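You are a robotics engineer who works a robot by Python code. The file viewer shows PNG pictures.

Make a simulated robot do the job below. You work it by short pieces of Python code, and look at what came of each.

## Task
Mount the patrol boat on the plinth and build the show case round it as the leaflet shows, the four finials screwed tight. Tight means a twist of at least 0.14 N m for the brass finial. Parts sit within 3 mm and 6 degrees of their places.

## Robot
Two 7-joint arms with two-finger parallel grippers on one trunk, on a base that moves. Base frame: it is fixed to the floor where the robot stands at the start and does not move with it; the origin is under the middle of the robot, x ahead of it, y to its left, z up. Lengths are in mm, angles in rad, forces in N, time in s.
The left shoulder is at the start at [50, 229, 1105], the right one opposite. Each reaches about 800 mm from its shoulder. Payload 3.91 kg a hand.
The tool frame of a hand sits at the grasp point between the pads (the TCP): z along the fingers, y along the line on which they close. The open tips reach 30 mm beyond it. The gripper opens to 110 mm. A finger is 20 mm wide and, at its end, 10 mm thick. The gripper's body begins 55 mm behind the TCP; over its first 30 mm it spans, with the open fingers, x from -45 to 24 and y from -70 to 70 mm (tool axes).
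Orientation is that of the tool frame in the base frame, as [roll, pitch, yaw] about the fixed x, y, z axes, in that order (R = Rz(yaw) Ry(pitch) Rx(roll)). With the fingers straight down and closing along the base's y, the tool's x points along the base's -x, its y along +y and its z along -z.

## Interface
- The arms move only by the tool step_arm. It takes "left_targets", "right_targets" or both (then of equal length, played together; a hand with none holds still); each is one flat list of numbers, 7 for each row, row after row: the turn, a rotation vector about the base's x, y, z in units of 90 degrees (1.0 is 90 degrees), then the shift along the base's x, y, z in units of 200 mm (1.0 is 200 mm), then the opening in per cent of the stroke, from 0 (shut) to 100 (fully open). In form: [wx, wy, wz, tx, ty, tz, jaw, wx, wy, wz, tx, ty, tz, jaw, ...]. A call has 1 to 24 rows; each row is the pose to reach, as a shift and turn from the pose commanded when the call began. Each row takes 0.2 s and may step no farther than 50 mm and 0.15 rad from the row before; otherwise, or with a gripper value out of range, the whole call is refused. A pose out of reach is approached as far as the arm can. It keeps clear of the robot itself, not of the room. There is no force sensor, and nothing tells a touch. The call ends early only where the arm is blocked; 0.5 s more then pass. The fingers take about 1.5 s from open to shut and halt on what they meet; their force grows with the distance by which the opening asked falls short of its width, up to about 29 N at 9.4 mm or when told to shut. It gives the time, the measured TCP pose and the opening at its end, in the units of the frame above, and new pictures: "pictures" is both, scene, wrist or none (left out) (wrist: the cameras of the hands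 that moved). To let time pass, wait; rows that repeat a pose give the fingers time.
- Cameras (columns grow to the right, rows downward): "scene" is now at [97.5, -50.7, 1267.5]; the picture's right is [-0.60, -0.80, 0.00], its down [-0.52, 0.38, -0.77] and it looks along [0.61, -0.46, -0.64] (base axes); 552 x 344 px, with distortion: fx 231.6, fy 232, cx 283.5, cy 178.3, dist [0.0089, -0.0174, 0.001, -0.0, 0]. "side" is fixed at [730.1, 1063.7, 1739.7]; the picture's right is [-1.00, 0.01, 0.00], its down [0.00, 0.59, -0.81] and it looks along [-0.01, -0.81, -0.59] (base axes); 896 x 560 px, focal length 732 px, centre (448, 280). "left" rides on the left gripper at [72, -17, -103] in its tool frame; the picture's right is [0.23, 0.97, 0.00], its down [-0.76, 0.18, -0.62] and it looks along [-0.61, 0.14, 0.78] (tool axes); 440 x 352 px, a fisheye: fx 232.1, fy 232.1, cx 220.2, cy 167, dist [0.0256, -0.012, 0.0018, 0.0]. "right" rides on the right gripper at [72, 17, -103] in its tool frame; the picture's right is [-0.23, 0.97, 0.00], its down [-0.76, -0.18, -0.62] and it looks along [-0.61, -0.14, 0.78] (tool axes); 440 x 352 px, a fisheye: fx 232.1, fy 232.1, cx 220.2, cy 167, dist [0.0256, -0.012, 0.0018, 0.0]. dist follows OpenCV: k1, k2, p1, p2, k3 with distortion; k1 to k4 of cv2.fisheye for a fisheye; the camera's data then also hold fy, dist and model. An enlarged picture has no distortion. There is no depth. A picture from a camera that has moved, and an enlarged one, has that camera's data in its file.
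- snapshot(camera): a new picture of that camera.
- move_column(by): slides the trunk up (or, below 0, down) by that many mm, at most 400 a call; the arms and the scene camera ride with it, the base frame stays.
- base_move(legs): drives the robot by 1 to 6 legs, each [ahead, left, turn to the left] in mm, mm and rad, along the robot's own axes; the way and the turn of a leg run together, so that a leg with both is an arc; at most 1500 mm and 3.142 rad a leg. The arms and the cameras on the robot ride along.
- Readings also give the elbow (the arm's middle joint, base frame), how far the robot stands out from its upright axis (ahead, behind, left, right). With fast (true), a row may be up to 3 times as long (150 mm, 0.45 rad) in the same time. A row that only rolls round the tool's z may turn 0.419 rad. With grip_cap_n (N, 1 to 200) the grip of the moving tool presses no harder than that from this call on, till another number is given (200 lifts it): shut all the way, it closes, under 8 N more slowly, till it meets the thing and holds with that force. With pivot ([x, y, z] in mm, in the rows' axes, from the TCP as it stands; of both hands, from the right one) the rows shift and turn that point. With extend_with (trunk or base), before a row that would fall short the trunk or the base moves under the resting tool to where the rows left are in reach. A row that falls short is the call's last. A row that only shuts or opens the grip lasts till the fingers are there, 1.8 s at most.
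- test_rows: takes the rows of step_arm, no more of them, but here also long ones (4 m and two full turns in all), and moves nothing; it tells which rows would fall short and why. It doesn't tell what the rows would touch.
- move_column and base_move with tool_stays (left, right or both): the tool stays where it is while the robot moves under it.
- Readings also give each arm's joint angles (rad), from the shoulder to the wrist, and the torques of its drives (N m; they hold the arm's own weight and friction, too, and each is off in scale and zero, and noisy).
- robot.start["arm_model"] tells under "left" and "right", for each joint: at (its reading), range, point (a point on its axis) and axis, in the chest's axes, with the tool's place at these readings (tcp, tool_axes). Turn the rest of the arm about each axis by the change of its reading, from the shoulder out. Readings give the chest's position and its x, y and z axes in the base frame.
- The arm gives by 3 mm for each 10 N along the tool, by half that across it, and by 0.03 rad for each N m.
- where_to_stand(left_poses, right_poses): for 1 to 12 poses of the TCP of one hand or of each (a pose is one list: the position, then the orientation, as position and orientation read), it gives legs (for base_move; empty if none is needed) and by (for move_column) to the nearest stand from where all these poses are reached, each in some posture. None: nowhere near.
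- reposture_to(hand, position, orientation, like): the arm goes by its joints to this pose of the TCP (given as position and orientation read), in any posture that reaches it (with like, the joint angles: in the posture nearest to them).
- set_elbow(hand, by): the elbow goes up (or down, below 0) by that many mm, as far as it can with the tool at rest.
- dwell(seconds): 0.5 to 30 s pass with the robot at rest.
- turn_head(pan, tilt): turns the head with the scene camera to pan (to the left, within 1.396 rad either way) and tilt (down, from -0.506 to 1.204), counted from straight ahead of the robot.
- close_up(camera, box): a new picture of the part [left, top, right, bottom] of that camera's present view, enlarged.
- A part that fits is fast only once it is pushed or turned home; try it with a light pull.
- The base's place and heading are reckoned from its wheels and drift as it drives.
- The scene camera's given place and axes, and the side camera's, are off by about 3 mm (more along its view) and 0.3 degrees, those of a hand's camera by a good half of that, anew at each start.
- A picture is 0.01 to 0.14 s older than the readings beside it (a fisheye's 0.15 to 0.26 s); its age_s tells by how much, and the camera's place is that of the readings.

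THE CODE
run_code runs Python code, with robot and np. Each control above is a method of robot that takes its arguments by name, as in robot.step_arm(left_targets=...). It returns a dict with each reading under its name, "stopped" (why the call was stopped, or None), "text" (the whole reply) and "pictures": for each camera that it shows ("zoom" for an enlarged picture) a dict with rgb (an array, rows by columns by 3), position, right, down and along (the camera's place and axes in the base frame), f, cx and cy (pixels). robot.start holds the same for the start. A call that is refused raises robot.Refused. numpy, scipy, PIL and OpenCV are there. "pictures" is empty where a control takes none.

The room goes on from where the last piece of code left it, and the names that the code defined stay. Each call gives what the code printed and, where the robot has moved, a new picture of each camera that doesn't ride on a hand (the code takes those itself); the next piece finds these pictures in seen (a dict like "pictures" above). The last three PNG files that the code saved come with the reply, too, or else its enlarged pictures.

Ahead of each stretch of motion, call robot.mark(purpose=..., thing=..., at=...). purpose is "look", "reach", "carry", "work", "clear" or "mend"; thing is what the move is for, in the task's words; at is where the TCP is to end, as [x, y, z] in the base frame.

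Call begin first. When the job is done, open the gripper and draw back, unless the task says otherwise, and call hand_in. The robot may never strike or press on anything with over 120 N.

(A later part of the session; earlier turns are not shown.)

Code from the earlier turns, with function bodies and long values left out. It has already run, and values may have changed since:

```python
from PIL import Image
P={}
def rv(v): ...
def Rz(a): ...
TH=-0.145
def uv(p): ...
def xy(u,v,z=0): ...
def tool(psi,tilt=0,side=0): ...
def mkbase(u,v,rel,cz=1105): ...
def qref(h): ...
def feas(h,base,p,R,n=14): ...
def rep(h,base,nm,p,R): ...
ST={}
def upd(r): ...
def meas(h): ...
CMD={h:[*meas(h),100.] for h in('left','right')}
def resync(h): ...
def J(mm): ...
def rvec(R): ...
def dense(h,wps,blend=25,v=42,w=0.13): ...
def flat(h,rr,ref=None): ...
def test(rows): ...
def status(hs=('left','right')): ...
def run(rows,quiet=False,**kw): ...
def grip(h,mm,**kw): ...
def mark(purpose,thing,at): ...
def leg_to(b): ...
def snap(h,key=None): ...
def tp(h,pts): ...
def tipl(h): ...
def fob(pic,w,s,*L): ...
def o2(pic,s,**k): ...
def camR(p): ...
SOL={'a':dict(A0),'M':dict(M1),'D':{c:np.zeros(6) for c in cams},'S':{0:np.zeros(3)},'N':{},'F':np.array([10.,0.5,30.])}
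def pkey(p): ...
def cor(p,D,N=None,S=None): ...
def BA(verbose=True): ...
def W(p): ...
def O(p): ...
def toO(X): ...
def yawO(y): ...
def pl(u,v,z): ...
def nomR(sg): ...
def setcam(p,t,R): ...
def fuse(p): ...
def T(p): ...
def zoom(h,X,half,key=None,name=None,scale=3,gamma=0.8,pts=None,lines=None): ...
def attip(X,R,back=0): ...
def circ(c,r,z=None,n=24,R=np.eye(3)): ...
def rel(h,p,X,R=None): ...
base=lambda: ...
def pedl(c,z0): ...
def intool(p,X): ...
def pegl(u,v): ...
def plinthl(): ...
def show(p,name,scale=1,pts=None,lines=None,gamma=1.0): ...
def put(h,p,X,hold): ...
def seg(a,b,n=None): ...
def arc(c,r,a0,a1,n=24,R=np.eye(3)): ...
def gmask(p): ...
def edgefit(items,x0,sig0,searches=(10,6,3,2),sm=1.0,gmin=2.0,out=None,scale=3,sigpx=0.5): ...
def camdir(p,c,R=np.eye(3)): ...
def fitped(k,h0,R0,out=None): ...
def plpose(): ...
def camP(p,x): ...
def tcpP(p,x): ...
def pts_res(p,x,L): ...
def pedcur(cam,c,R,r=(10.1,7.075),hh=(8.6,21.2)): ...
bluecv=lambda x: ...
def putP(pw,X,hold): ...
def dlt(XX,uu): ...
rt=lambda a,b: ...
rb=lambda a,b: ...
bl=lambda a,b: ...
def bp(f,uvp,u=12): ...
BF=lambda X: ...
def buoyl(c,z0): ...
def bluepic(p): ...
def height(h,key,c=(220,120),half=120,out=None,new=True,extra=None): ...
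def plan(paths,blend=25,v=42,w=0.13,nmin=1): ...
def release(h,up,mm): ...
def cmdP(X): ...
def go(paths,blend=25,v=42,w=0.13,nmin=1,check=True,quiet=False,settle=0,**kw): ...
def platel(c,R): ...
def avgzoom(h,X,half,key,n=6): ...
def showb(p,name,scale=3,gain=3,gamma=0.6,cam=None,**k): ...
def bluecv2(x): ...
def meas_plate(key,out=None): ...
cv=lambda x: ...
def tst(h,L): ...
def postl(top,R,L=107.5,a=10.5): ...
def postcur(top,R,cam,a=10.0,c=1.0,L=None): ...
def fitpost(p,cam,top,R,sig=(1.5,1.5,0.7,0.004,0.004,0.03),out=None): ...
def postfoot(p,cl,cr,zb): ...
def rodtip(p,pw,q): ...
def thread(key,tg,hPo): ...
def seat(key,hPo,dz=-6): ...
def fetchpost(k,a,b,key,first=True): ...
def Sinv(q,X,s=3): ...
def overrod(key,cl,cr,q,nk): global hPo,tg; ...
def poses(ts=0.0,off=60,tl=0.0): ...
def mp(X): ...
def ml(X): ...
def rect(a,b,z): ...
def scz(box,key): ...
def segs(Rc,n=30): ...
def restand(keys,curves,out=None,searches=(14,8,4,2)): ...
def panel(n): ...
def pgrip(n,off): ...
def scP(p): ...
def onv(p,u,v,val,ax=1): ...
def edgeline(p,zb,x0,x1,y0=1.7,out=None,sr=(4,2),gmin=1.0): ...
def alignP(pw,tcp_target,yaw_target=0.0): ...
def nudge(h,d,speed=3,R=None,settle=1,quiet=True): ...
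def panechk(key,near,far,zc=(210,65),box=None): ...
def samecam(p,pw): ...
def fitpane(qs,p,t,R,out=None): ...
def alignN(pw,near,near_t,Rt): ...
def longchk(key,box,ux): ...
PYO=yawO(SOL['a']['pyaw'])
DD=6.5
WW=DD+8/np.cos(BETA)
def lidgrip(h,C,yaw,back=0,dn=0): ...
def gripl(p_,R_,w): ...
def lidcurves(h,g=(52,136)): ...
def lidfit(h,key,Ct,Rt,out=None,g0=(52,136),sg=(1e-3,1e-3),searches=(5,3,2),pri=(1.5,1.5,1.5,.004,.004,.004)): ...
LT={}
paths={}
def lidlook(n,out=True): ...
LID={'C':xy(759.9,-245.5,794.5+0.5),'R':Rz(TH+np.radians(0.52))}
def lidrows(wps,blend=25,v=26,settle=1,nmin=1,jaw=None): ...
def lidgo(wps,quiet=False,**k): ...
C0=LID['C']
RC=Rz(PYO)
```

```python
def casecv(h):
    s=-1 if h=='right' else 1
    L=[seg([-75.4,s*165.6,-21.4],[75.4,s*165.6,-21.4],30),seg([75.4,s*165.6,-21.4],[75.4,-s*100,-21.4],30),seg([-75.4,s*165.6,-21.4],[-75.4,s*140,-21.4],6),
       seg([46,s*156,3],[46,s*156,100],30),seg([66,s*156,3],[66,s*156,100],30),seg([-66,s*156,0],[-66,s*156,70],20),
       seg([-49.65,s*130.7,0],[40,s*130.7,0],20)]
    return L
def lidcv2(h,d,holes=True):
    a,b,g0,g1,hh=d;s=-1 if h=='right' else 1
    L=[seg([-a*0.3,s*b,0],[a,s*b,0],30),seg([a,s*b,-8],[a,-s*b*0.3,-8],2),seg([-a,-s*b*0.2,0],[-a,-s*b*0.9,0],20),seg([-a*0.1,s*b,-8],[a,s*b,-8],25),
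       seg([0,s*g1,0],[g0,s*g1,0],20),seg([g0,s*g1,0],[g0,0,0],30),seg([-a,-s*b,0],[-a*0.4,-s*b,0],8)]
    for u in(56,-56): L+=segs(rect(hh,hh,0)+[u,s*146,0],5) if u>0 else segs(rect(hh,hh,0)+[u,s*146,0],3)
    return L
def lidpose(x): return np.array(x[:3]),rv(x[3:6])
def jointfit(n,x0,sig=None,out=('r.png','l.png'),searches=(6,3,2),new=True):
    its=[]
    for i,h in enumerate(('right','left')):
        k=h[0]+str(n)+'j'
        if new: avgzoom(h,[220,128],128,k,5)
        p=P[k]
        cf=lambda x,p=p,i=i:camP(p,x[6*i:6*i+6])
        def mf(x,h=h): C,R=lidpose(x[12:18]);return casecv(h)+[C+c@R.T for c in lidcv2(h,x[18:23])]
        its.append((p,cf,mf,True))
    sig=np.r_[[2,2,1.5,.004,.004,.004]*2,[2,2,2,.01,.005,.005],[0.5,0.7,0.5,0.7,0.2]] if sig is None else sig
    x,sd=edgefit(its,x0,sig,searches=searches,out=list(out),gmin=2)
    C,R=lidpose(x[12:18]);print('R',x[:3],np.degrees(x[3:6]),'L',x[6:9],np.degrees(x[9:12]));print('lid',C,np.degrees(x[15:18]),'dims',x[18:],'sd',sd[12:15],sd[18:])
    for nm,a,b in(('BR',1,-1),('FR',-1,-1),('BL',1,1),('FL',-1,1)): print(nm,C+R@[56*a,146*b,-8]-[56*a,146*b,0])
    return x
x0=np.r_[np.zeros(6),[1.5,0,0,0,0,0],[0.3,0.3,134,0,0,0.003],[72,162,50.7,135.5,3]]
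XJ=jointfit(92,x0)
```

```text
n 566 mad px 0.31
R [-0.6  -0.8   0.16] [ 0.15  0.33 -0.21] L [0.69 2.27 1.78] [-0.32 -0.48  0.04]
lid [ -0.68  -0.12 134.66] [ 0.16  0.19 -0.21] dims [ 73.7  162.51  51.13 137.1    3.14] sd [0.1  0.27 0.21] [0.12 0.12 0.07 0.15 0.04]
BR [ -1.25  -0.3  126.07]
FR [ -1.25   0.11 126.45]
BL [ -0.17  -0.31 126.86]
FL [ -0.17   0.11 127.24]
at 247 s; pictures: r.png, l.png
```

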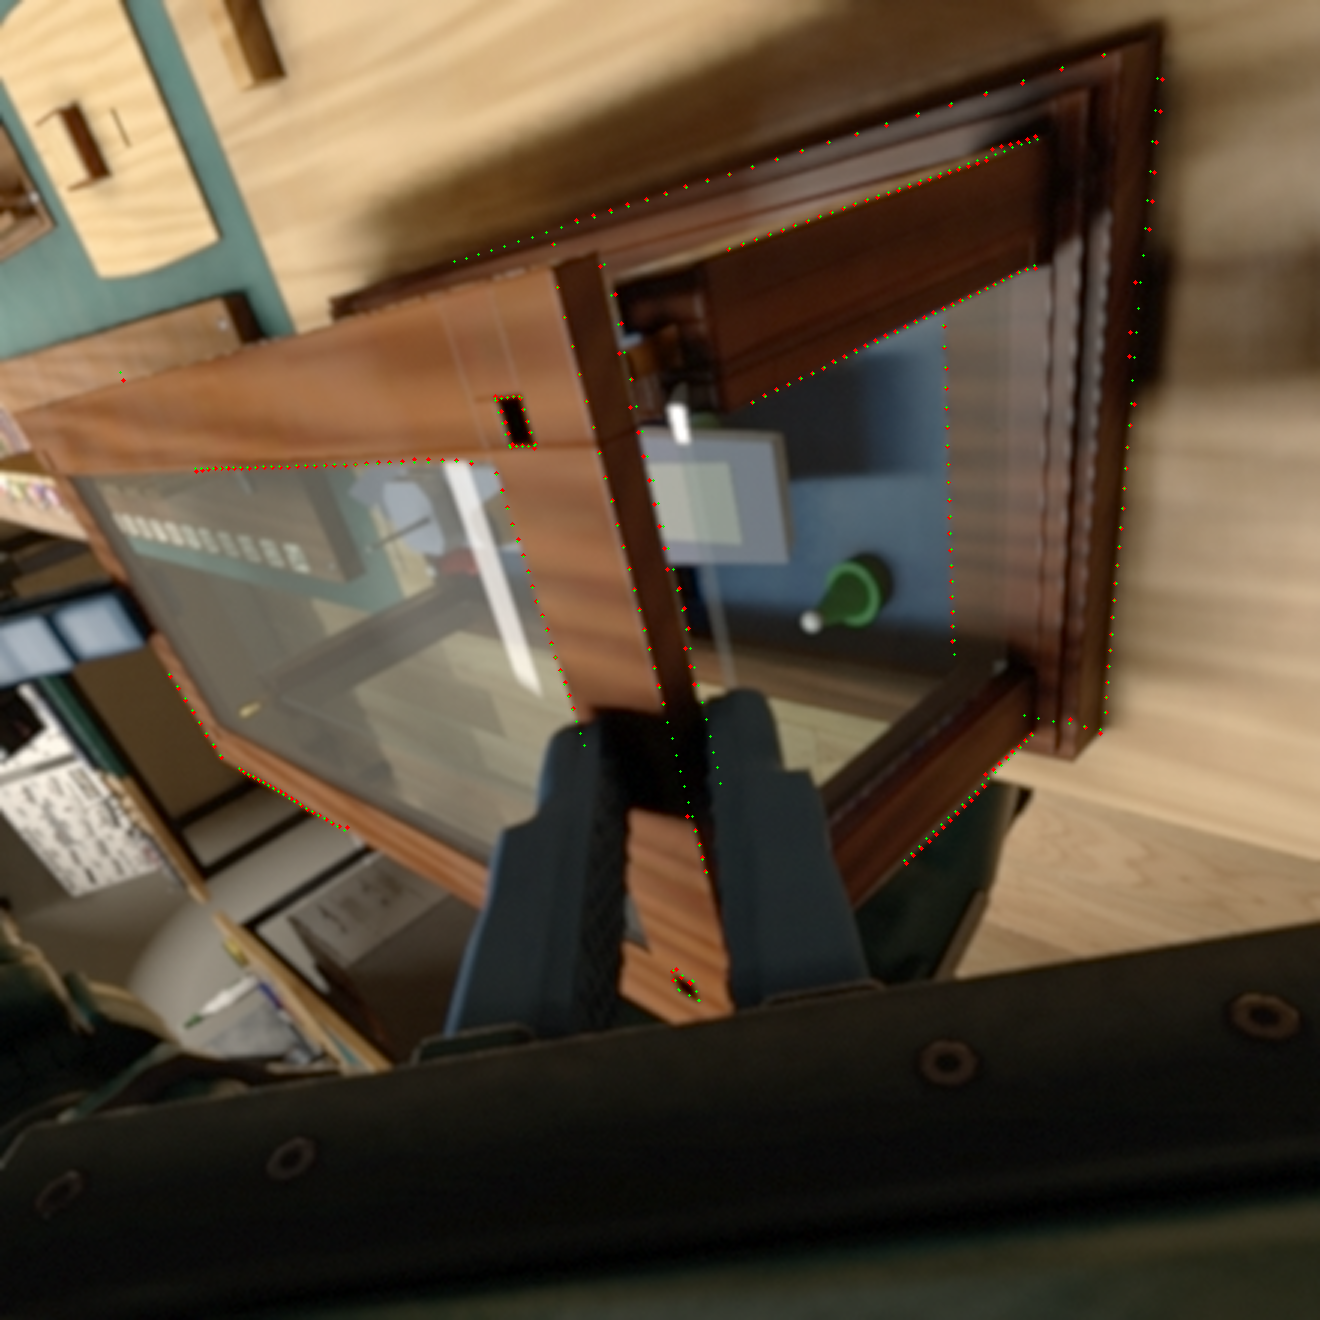

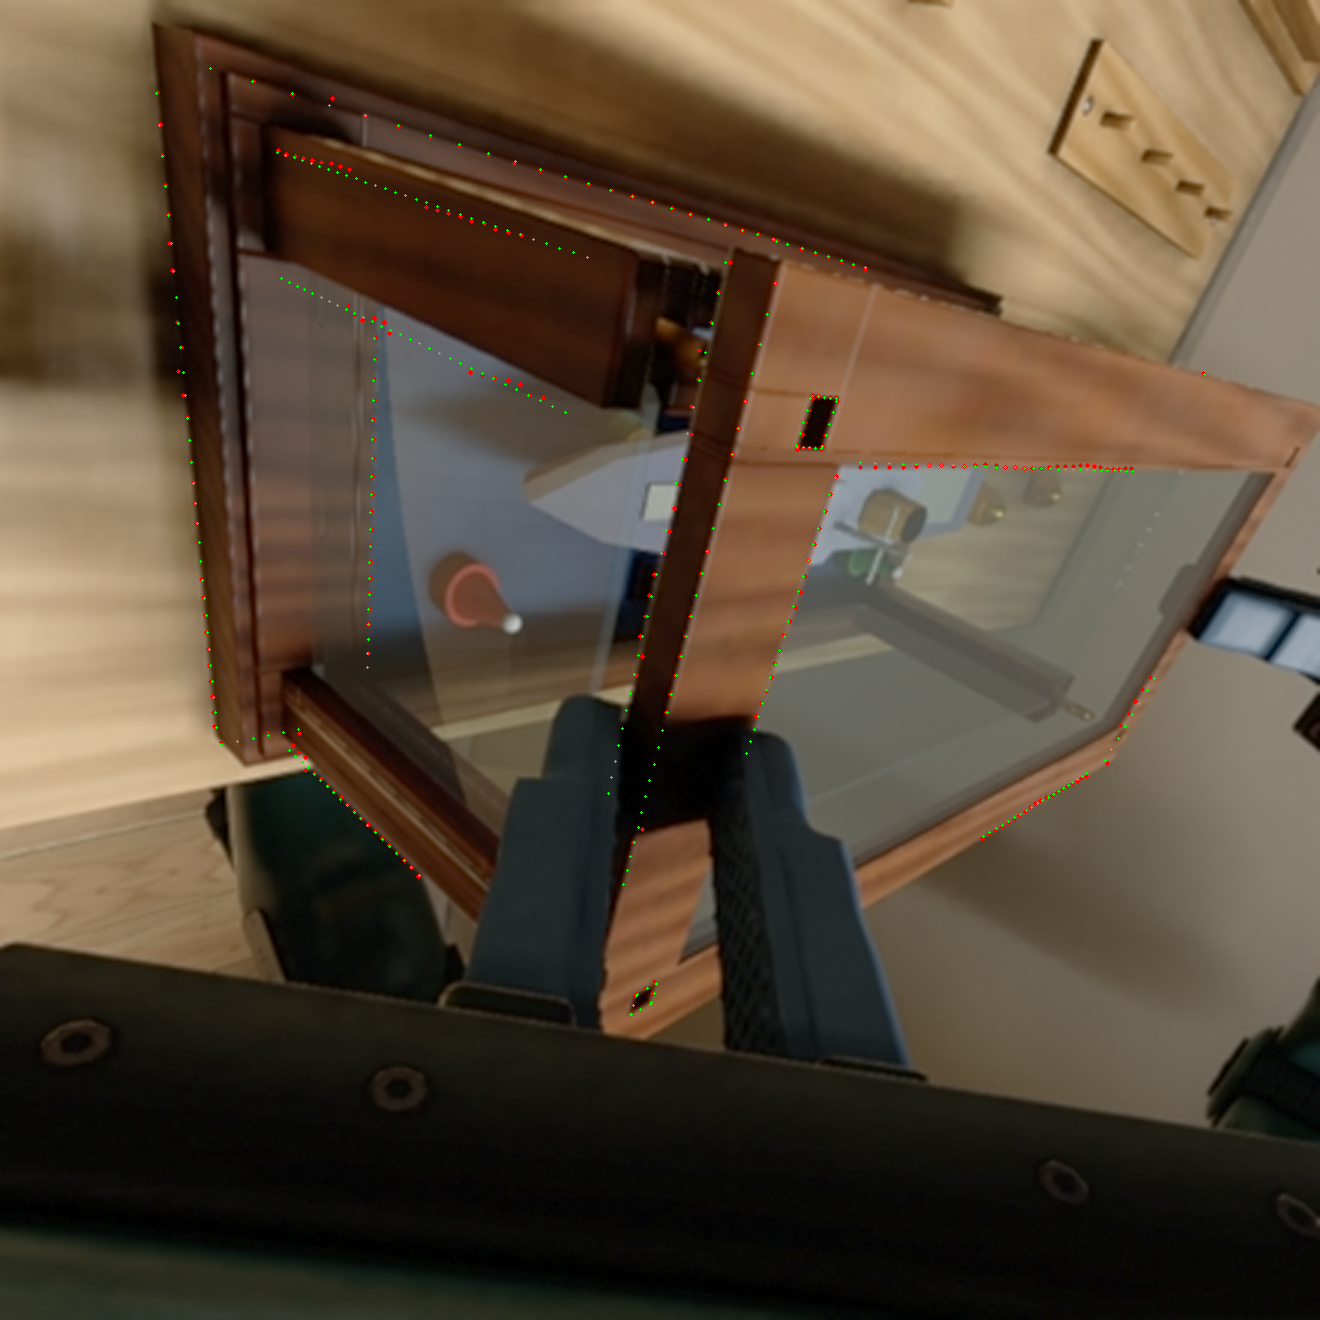

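```python
def casecv(h):
    s=-1 if h=='right' else 1
    return [seg([-75.4,s*165.6,-21.4],[75.4,s*165.6,-21.4],30),seg([75.4,s*165.6,-4.4],[75.4,s*20,-4.4],30),seg([-75.4,s*165.6,-4.4],[-75.4,s*150,-4.4],5),
       seg([46,s*156,3],[46,s*156,100],30),seg([66,s*156,3],[66,s*156,100],30),seg([-66,s*156,0],[-66,s*156,70],20),seg([-49.65,s*130.7,0],[40,s*130.7,0],20)]
x0=XJ.copy();x0[6:12]=[-2,0.5,0.5,0,0,0];x0[:6]=[-0.3,0,0,0,0,0];x0[12:18]=[-1.5,0,134,0,0,0.004];x0[18:]=[72,162,50.8,136.5,3]
XJ=jointfit(92,x0,new=False)
for i,h in enumerate(('right','left')):
    q=camP(P[h[0]+'92j'],XJ[6*i:6*i+6]);print(h,'camera',q['position'])
    s=-1 if h=='right' else 1
    p=avgzoom(h,cmdP([56,s*146,120]),32,h[0]+'92z',8)
ims=[]
for i,h in enumerate(('right','left')):
    p=P[h[0]+'92z'];t,R=tcpP(P[h[0]+'92j'],XJ[6*i:6*i+6]);q=cor(setcam(p,t,R),SOL['D'][h]);s=-1 if h=='right' else 1
    C,Rl_=lidpose(XJ[12:18])
    showb(p,'t.png',2,gain=2.2,gamma=0.6,cam=q,lines=[rect(10,10,103)+[56,s*146,0],rect(3,3,103)+[56,s*146,0],np.array([[58.4,s*146,100],[58.4,s*146,118]]),np.array([[53.6,s*146,100],[53.6,s*146,118]]),C+(rect(3,3,0)+[56,s*146,0])@Rl_.T]);ims.append(np.array(Image.open('t.png')))
Image.fromarray(np.concatenate(ims,1)).save('a.png')
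```

```text
n 605 mad px 0.29
R [-1.1   0.05 -0.68] [ 0.02 -0.   -0.03] L [-2.02  0.49 -0.44] [-0.1  -0.15  0.17]
lid [ -2.11  -0.14 133.73] [-0.03  0.05  0.21] dims [ 71.74 162.17  51.27 137.12   3.1 ] sd [0.08 0.23 0.17] [0.13 0.12 0.07 0.15 0.04]
BR [ -1.59   0.06 125.75]
FR [ -1.59  -0.35 125.84]
BL [ -2.64   0.05 125.62]
FL [ -2.64  -0.35 125.7 ]
right camera [  72.27 -259.7   211.77]
left camera [ 70.13 256.77 208.07]
at 247 s; pictures: l.png, t.png, a.png
```

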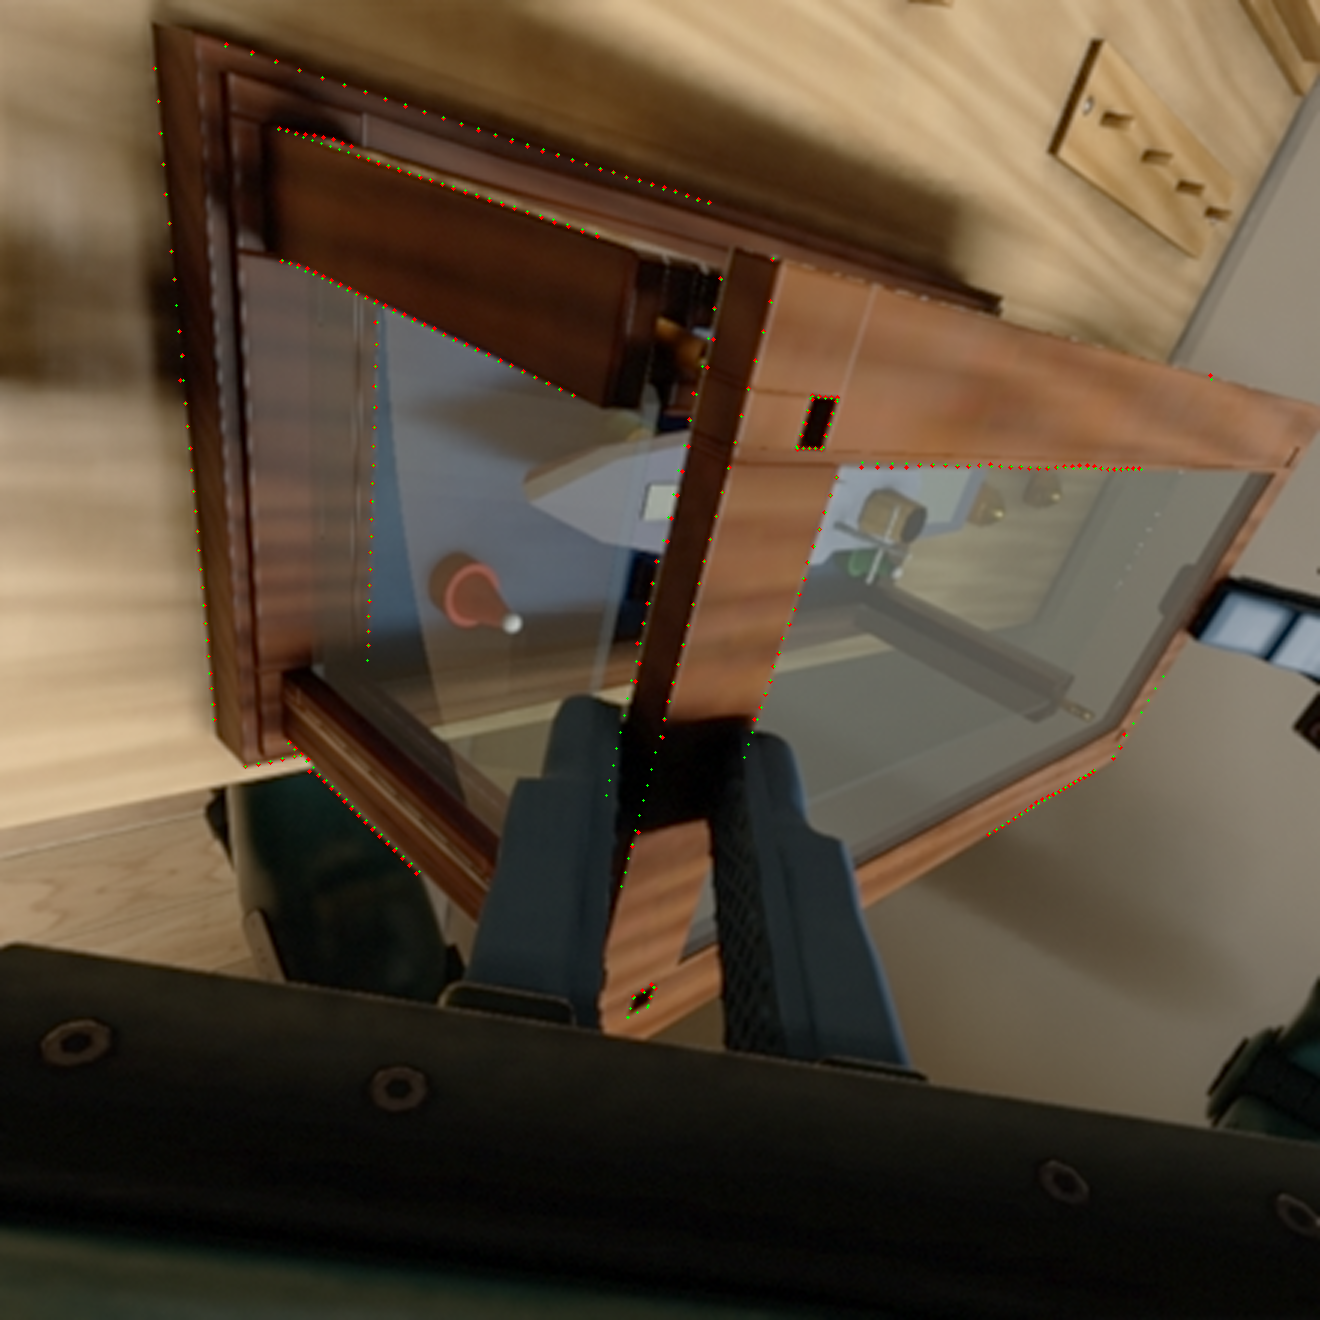

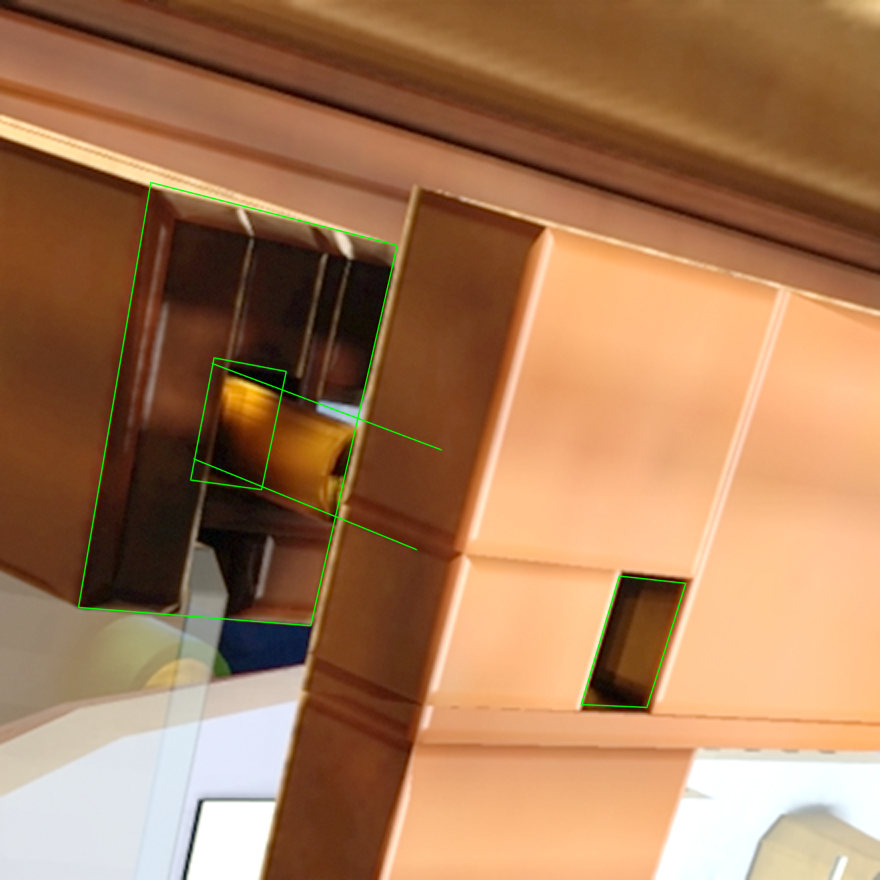

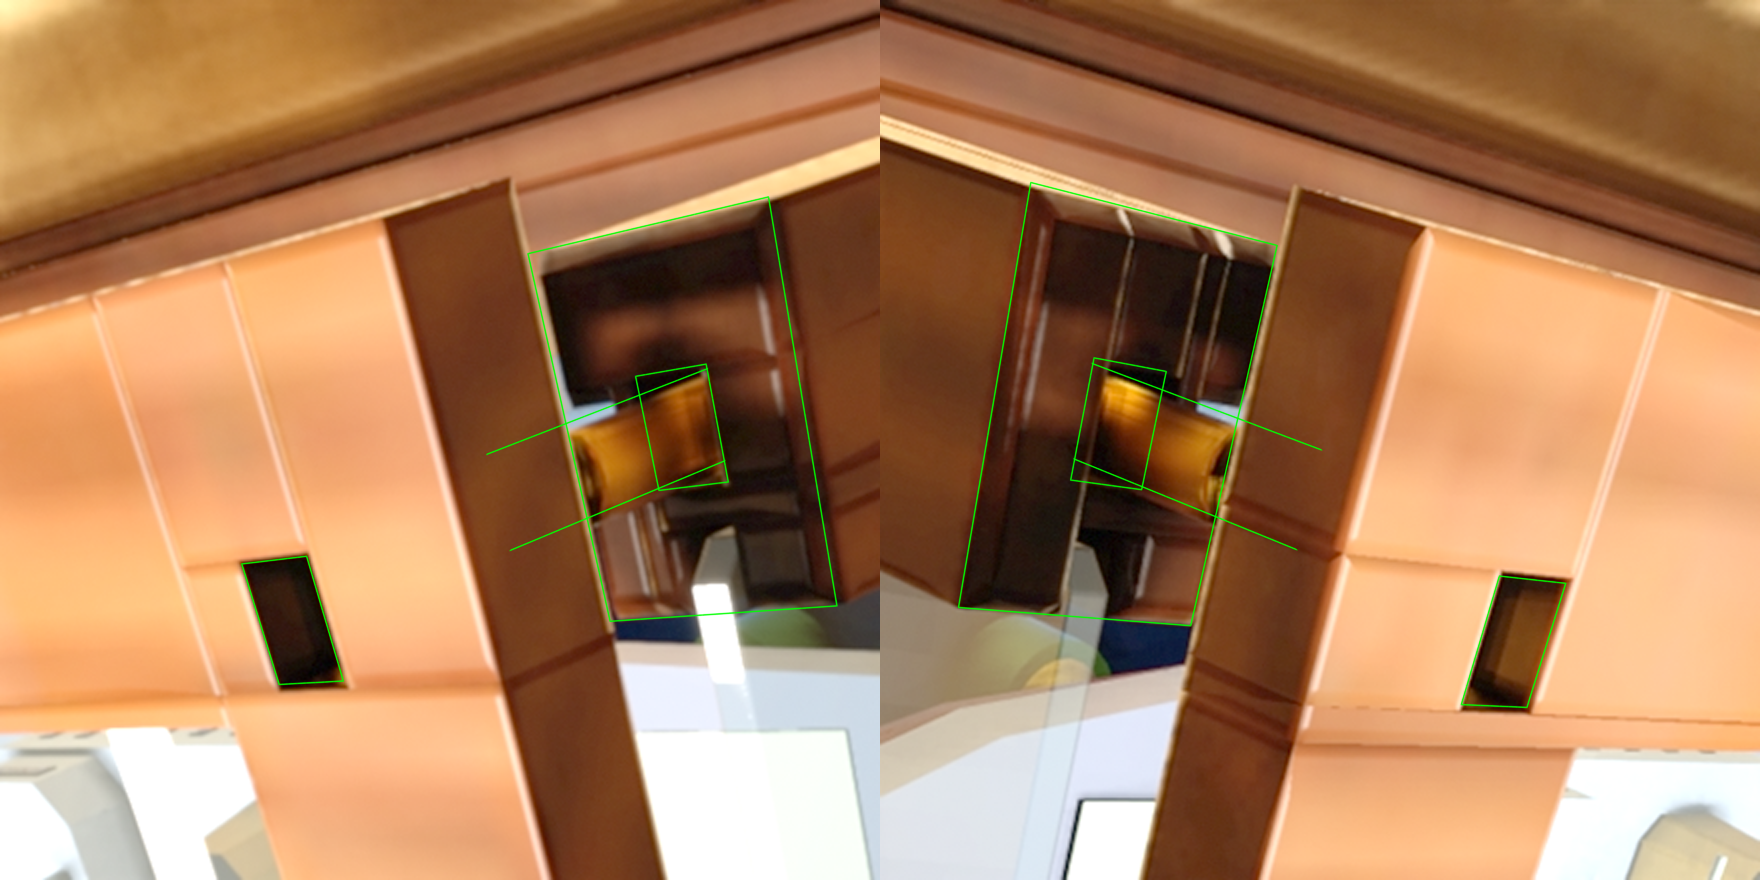

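```python
Rw=plpose()[1]
def lidnudge(d,rot=(0,0,0),speed=2,**k):
    lidgo([(LID['C']+Rw@np.array(d,float),rv(Rw@np.radians(rot))@LID['R'],speed)],**k)
lidnudge([1.85,0.1,-3.8],[0,0,-0.2])
x0=XJ.copy();x0[12:18]=[-0.25,0,129.9,0,0,0]
SG=np.r_[[1.2,1.2,1.2,.003,.003,.003]*2,[2,2,2,.01,.005,.005],[0.05,0.05,0.05,0.05,0.05]]
XJ=jointfit(93,x0,SG)
```

```text
4 rows
right p [ 488.8 -557.7  930.3] err [-1.51 -0.6   0.88] rot [ 0.04 -0.24 -0.26] w 16.0 q [ 1.58  1.55 -1.7   1.87 -0.82  1.28  0.14] elbow uv [ 279. -694. 1096.] tq [ 6.94 -2.46  6.38  3.06  1.58 -0.24 -0.02]
left p [ 527.4 -216.2  928.4] err [-1.25  1.72 -0.46] rot [ 0.16 -0.02 -0.03] w 17.9 q [ 1.34  0.8  -1.44  2.18 -1.54  0.87  1.31] elbow uv [ 464.  282. 1050.] tq [10.69 -0.38  6.84  2.61  0.13 -1.37  0.05]
t 247.9 base [171.2, -180.8, -0.126] chest [171.7, -184.2, 1099.8]
n 599 mad px 0.26
R [ 0.05  0.02 -1.09] [0.06 0.01 0.08] L [-2.19 -0.52  0.33] [-0.18 -0.02  0.23]
lid [ -0.14  -0.06 130.23] [-0.06  0.03  0.  ] dims [ 71.73 162.18  51.29 137.11   3.11] sd [0.07 0.23 0.16] [0.05 0.04 0.04 0.05 0.03]
BR [ -0.14  -0.06 122.36]
FR [ -0.14  -0.07 122.43]
BL [ -0.16  -0.06 122.04]
FL [ -0.16  -0.07 122.1 ]
at 248 s; pictures: scene, side, r.png, l.png
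```

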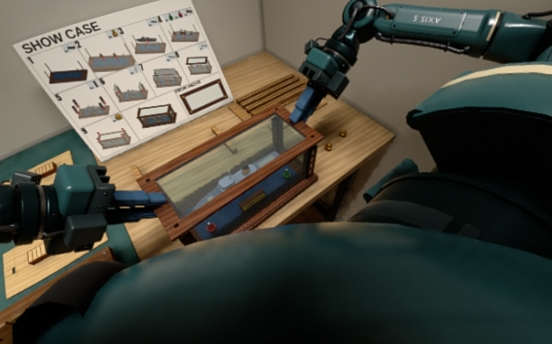

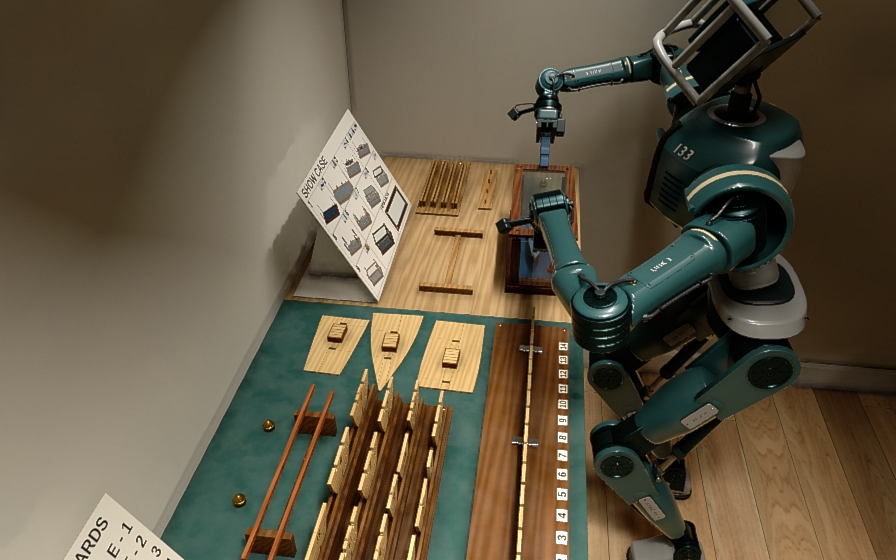

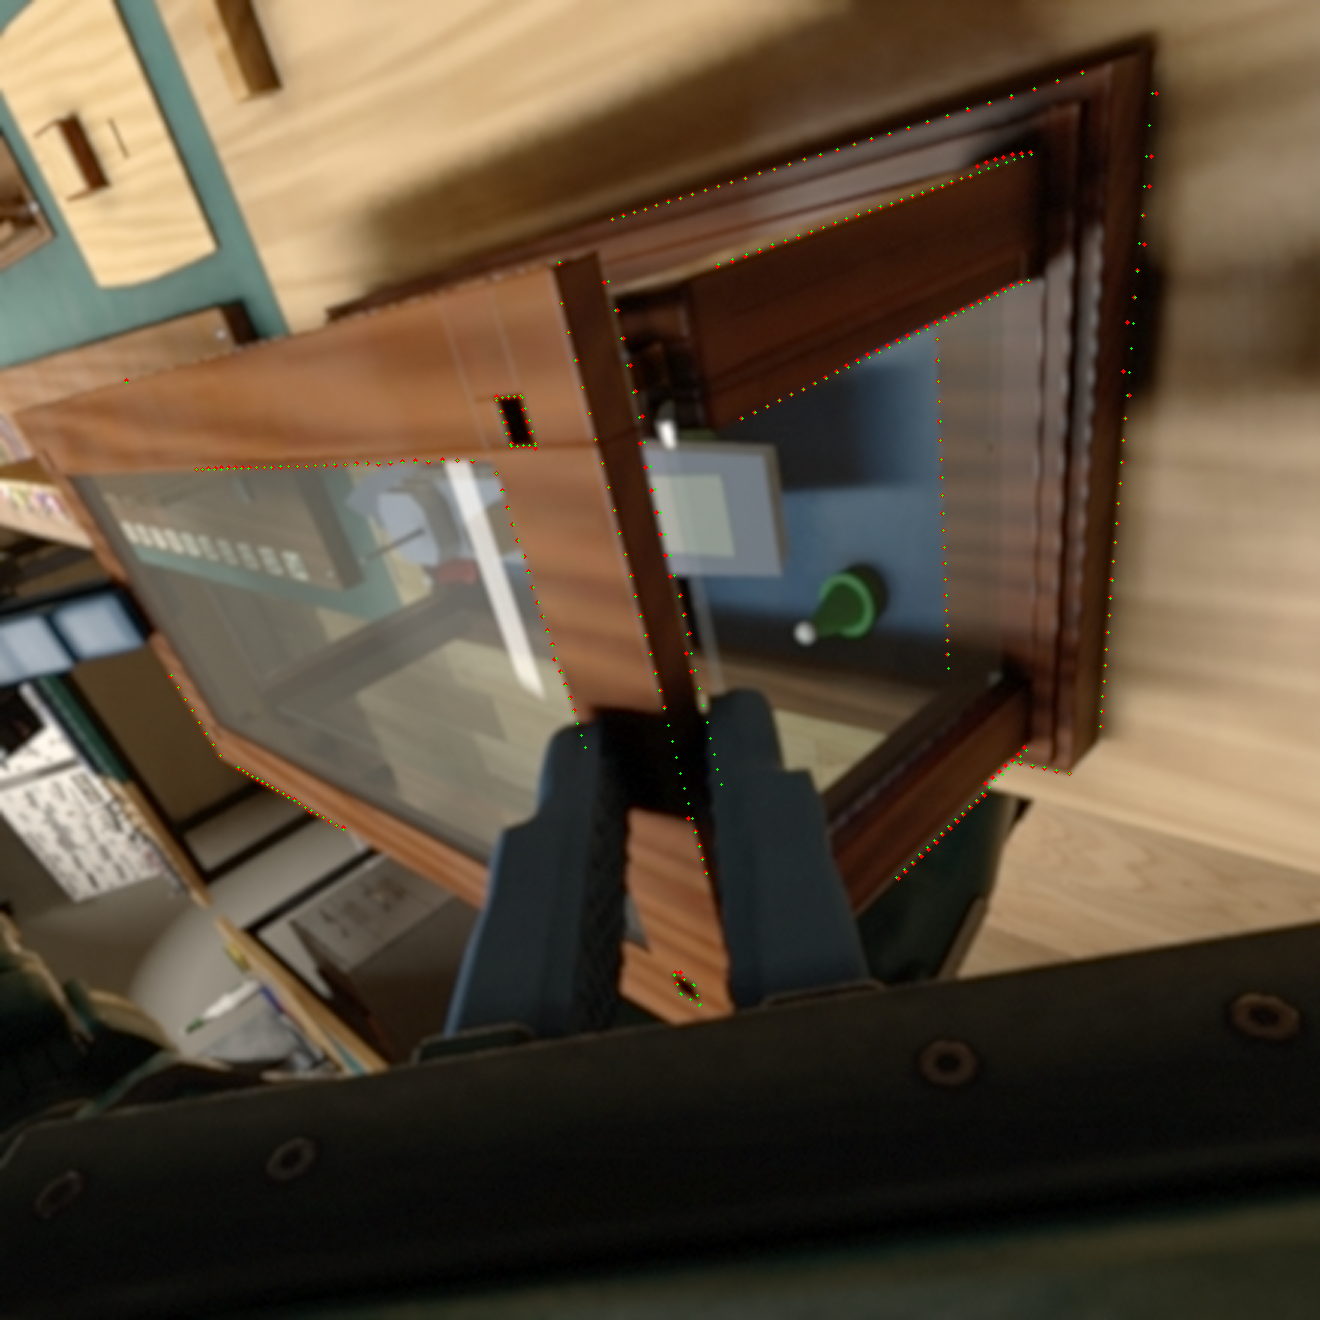

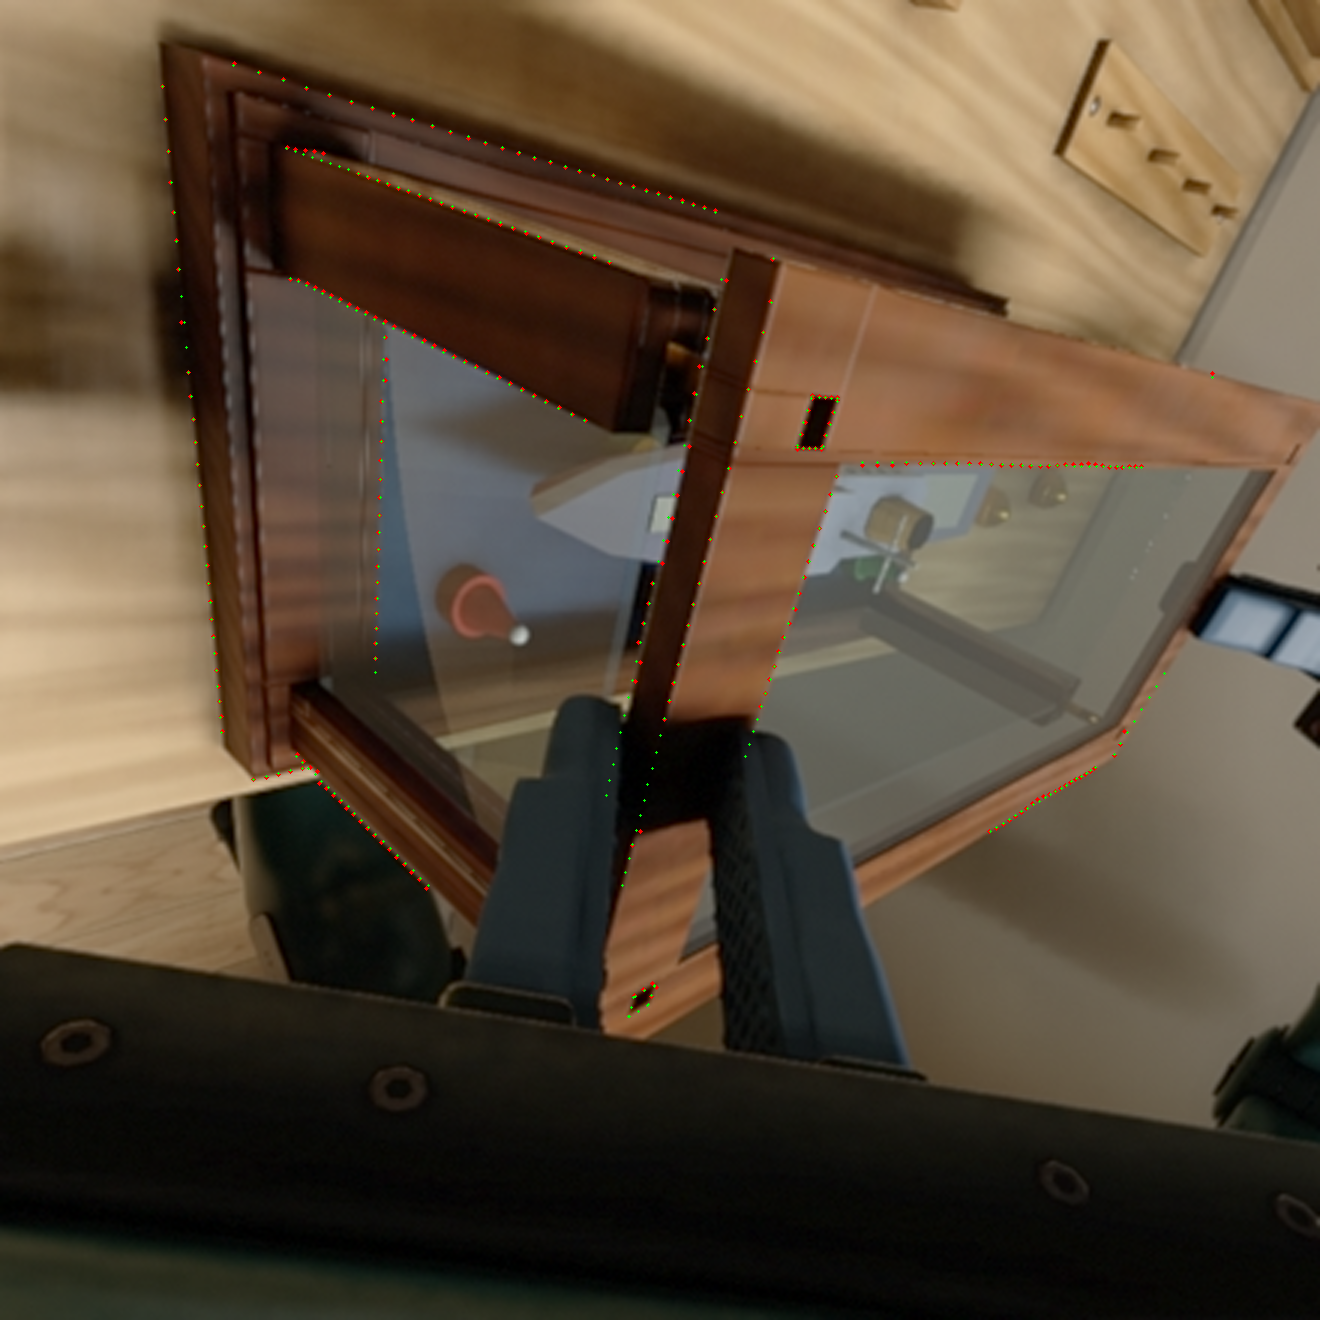

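```python
mark('work','lid',lidgrip('right',cmdP([0,0,111]),PYO)[0])
lidnudge([0,0,-6.2],speed=2.2)
x0=XJ.copy();x0[12:18]=[-0.2,0,124.5,0,0,0]
XJ=jointfit(94,x0,SG,searches=(8,4,2))
```

```text
5 rows
right p [ 489.9 -557.7  922.4] err [-0.41 -0.6  -0.82] rot [ 0.18 -0.08 -0.09] w 16.0 q [ 1.57  1.55 -1.7   1.86 -0.82  1.26  0.13] elbow uv [ 281. -693. 1097.] tq [ 7.46 -2.76  6.89  2.01  1.45 -0.08  0.01]
left p [ 526.8 -215.7  921.5] err [-1.85  2.22 -1.16] rot [ 0.16 -0.02 -0.03] w 17.9 q [ 1.32  0.8  -1.45  2.18 -1.56  0.86  1.31] elbow uv [ 460.  285. 1046.] tq [10.49 -1.29  6.65  2.17  0.18 -1.22  0.07]
t 249.2 base [171.2, -180.8, -0.126] chest [171.7, -184.2, 1099.8]
n 599 mad px 0.26
R [-1.44 -0.29 -0.67] [ 0.08 -0.09 -0.04] L [-1.68  0.36  0.88] [-0.18 -0.07  0.17]
lid [ -0.3    0.31 123.66] [ 0.06  0.07 -0.06] dims [ 71.71 162.18  51.31 137.12   3.11] sd [0.07 0.24 0.15] [0.05 0.04 0.04 0.05 0.03]
BR [ -0.46   0.27 115.43]
FR [ -0.46   0.38 115.56]
BL [ -0.15   0.27 115.75]
FL [ -0.15   0.38 115.89]
at 249 s; pictures: scene, side, r.png, l.png
```

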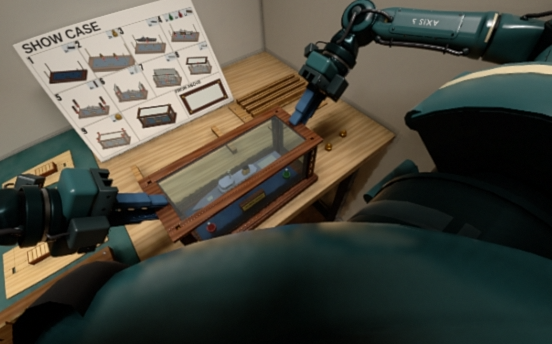

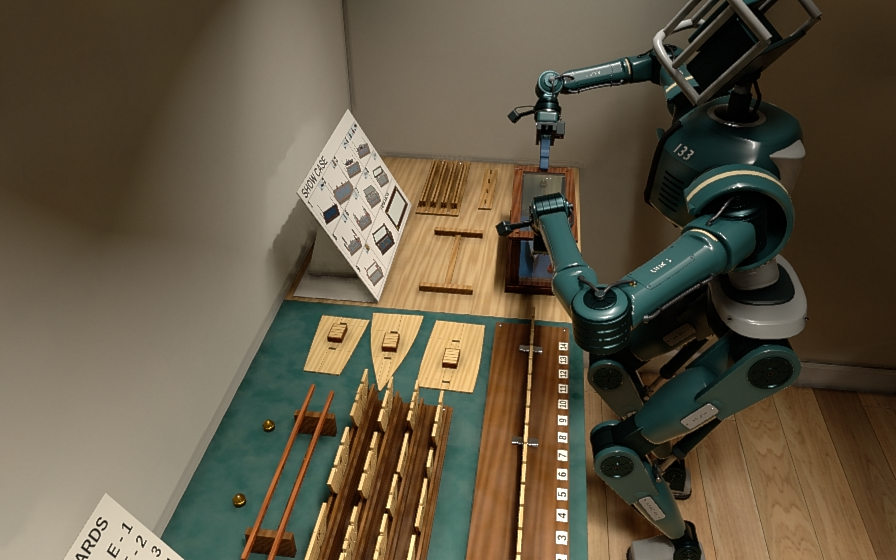

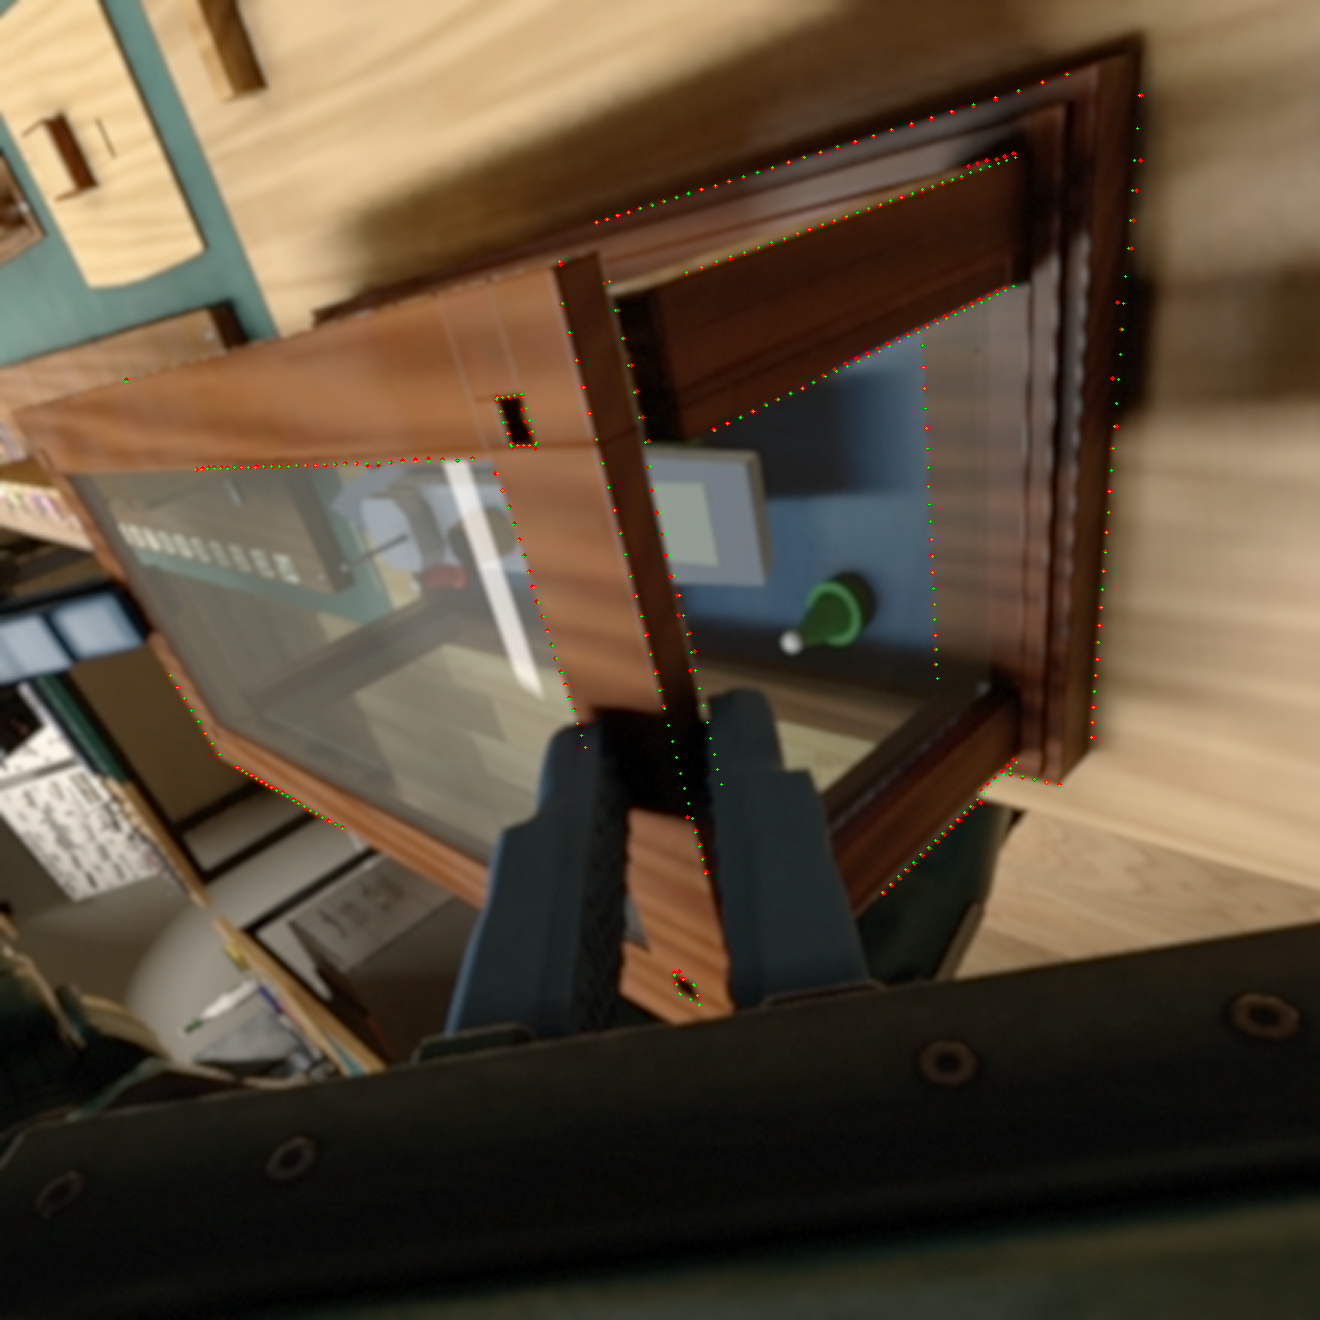

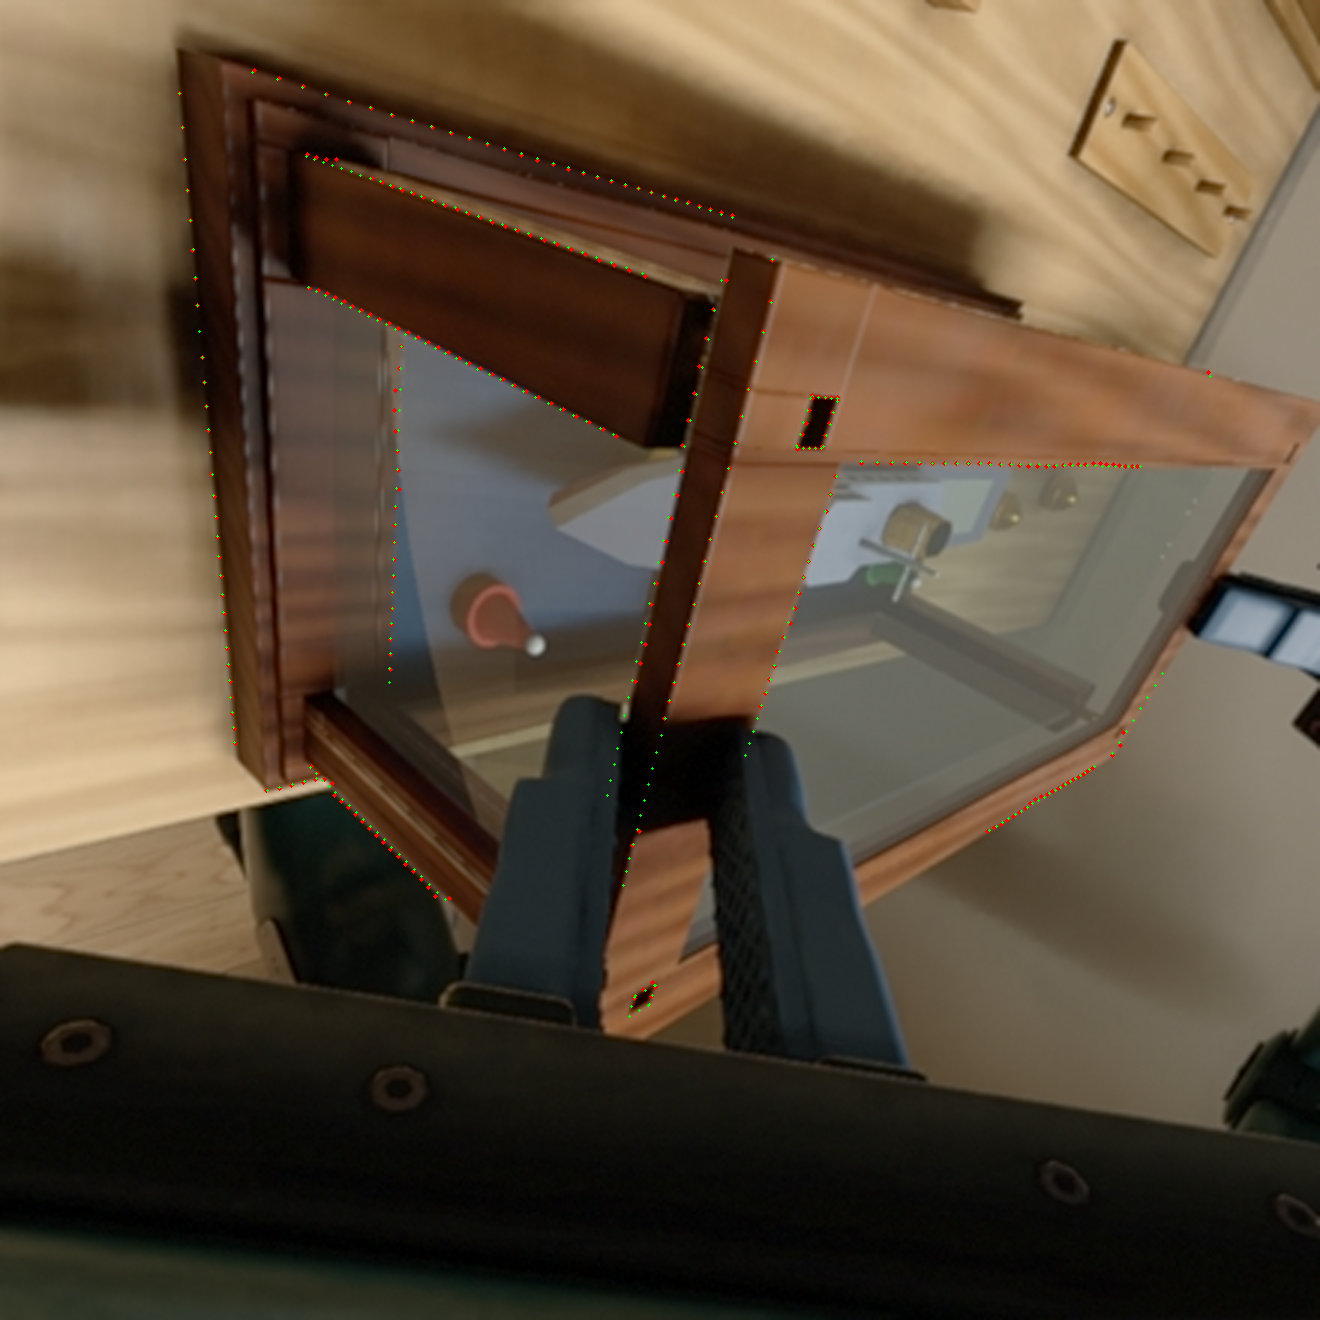

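```python
C=LID['C']
lidgo([(C+Rw@[0.1,-0.1,-10.5],LID['R'],5),(C+Rw@[0.1,-0.1,-15],LID['R'],2)],blend=0.5)
x0=XJ.copy();x0[12:18]=[-0.2,0,111.2,0,0,0]
XJ=jointfit(95,x0,SG,searches=(8,4,2))
scz([130,90,340,260],'sc16');show(W(P['sc16']),'a.png',2.5,gamma=0.7)
```

```text
8 rows
right p [ 489.9 -558.6  911.5] err [-0.49 -1.39  3.28] rot [ 0.16 -0.19 -0.03] w 16.0 q [ 1.54  1.54 -1.72  1.85 -0.82  1.24  0.09] elbow uv [ 282. -693. 1096.] tq [ 5.17 -2.61  4.69  2.9   0.88 -0.02  0.04]
left p [ 527.1 -215.3  911.4] err [-1.64  2.73  3.74] rot [-0.24  0.03  0.03] w 17.9 q [ 1.29  0.8  -1.46  2.17 -1.58  0.83  1.29] elbow uv [ 463.  286. 1041.] tq [ 7.91 -0.62  4.37  2.26  0.13 -0.52 -0.09]
t 250.9 base [171.2, -180.8, -0.126] chest [170.4, -183.9, 1099.4]
n 584 mad px 0.34
R [-0.97 -0.61 -0.71] [-0.01 -0.02  0.06] L [-1.56 -0.33 -0.68] [-0.15  0.19 -0.05]
lid [ -0.09  -0.42 111.8 ] [-0.04  0.16  0.  ] dims [ 71.71 162.17  51.24 137.13   3.22] sd [0.07 0.28 0.16] [0.05 0.04 0.04 0.05 0.04]
BR [ -0.1   -0.42 103.74]
FR [ -0.1   -0.43 104.06]
BL [ -0.12  -0.42 103.55]
FL [ -0.12  -0.43 103.87]
at 251 s; pictures: scene, side, r.png, l.png, a.png
```

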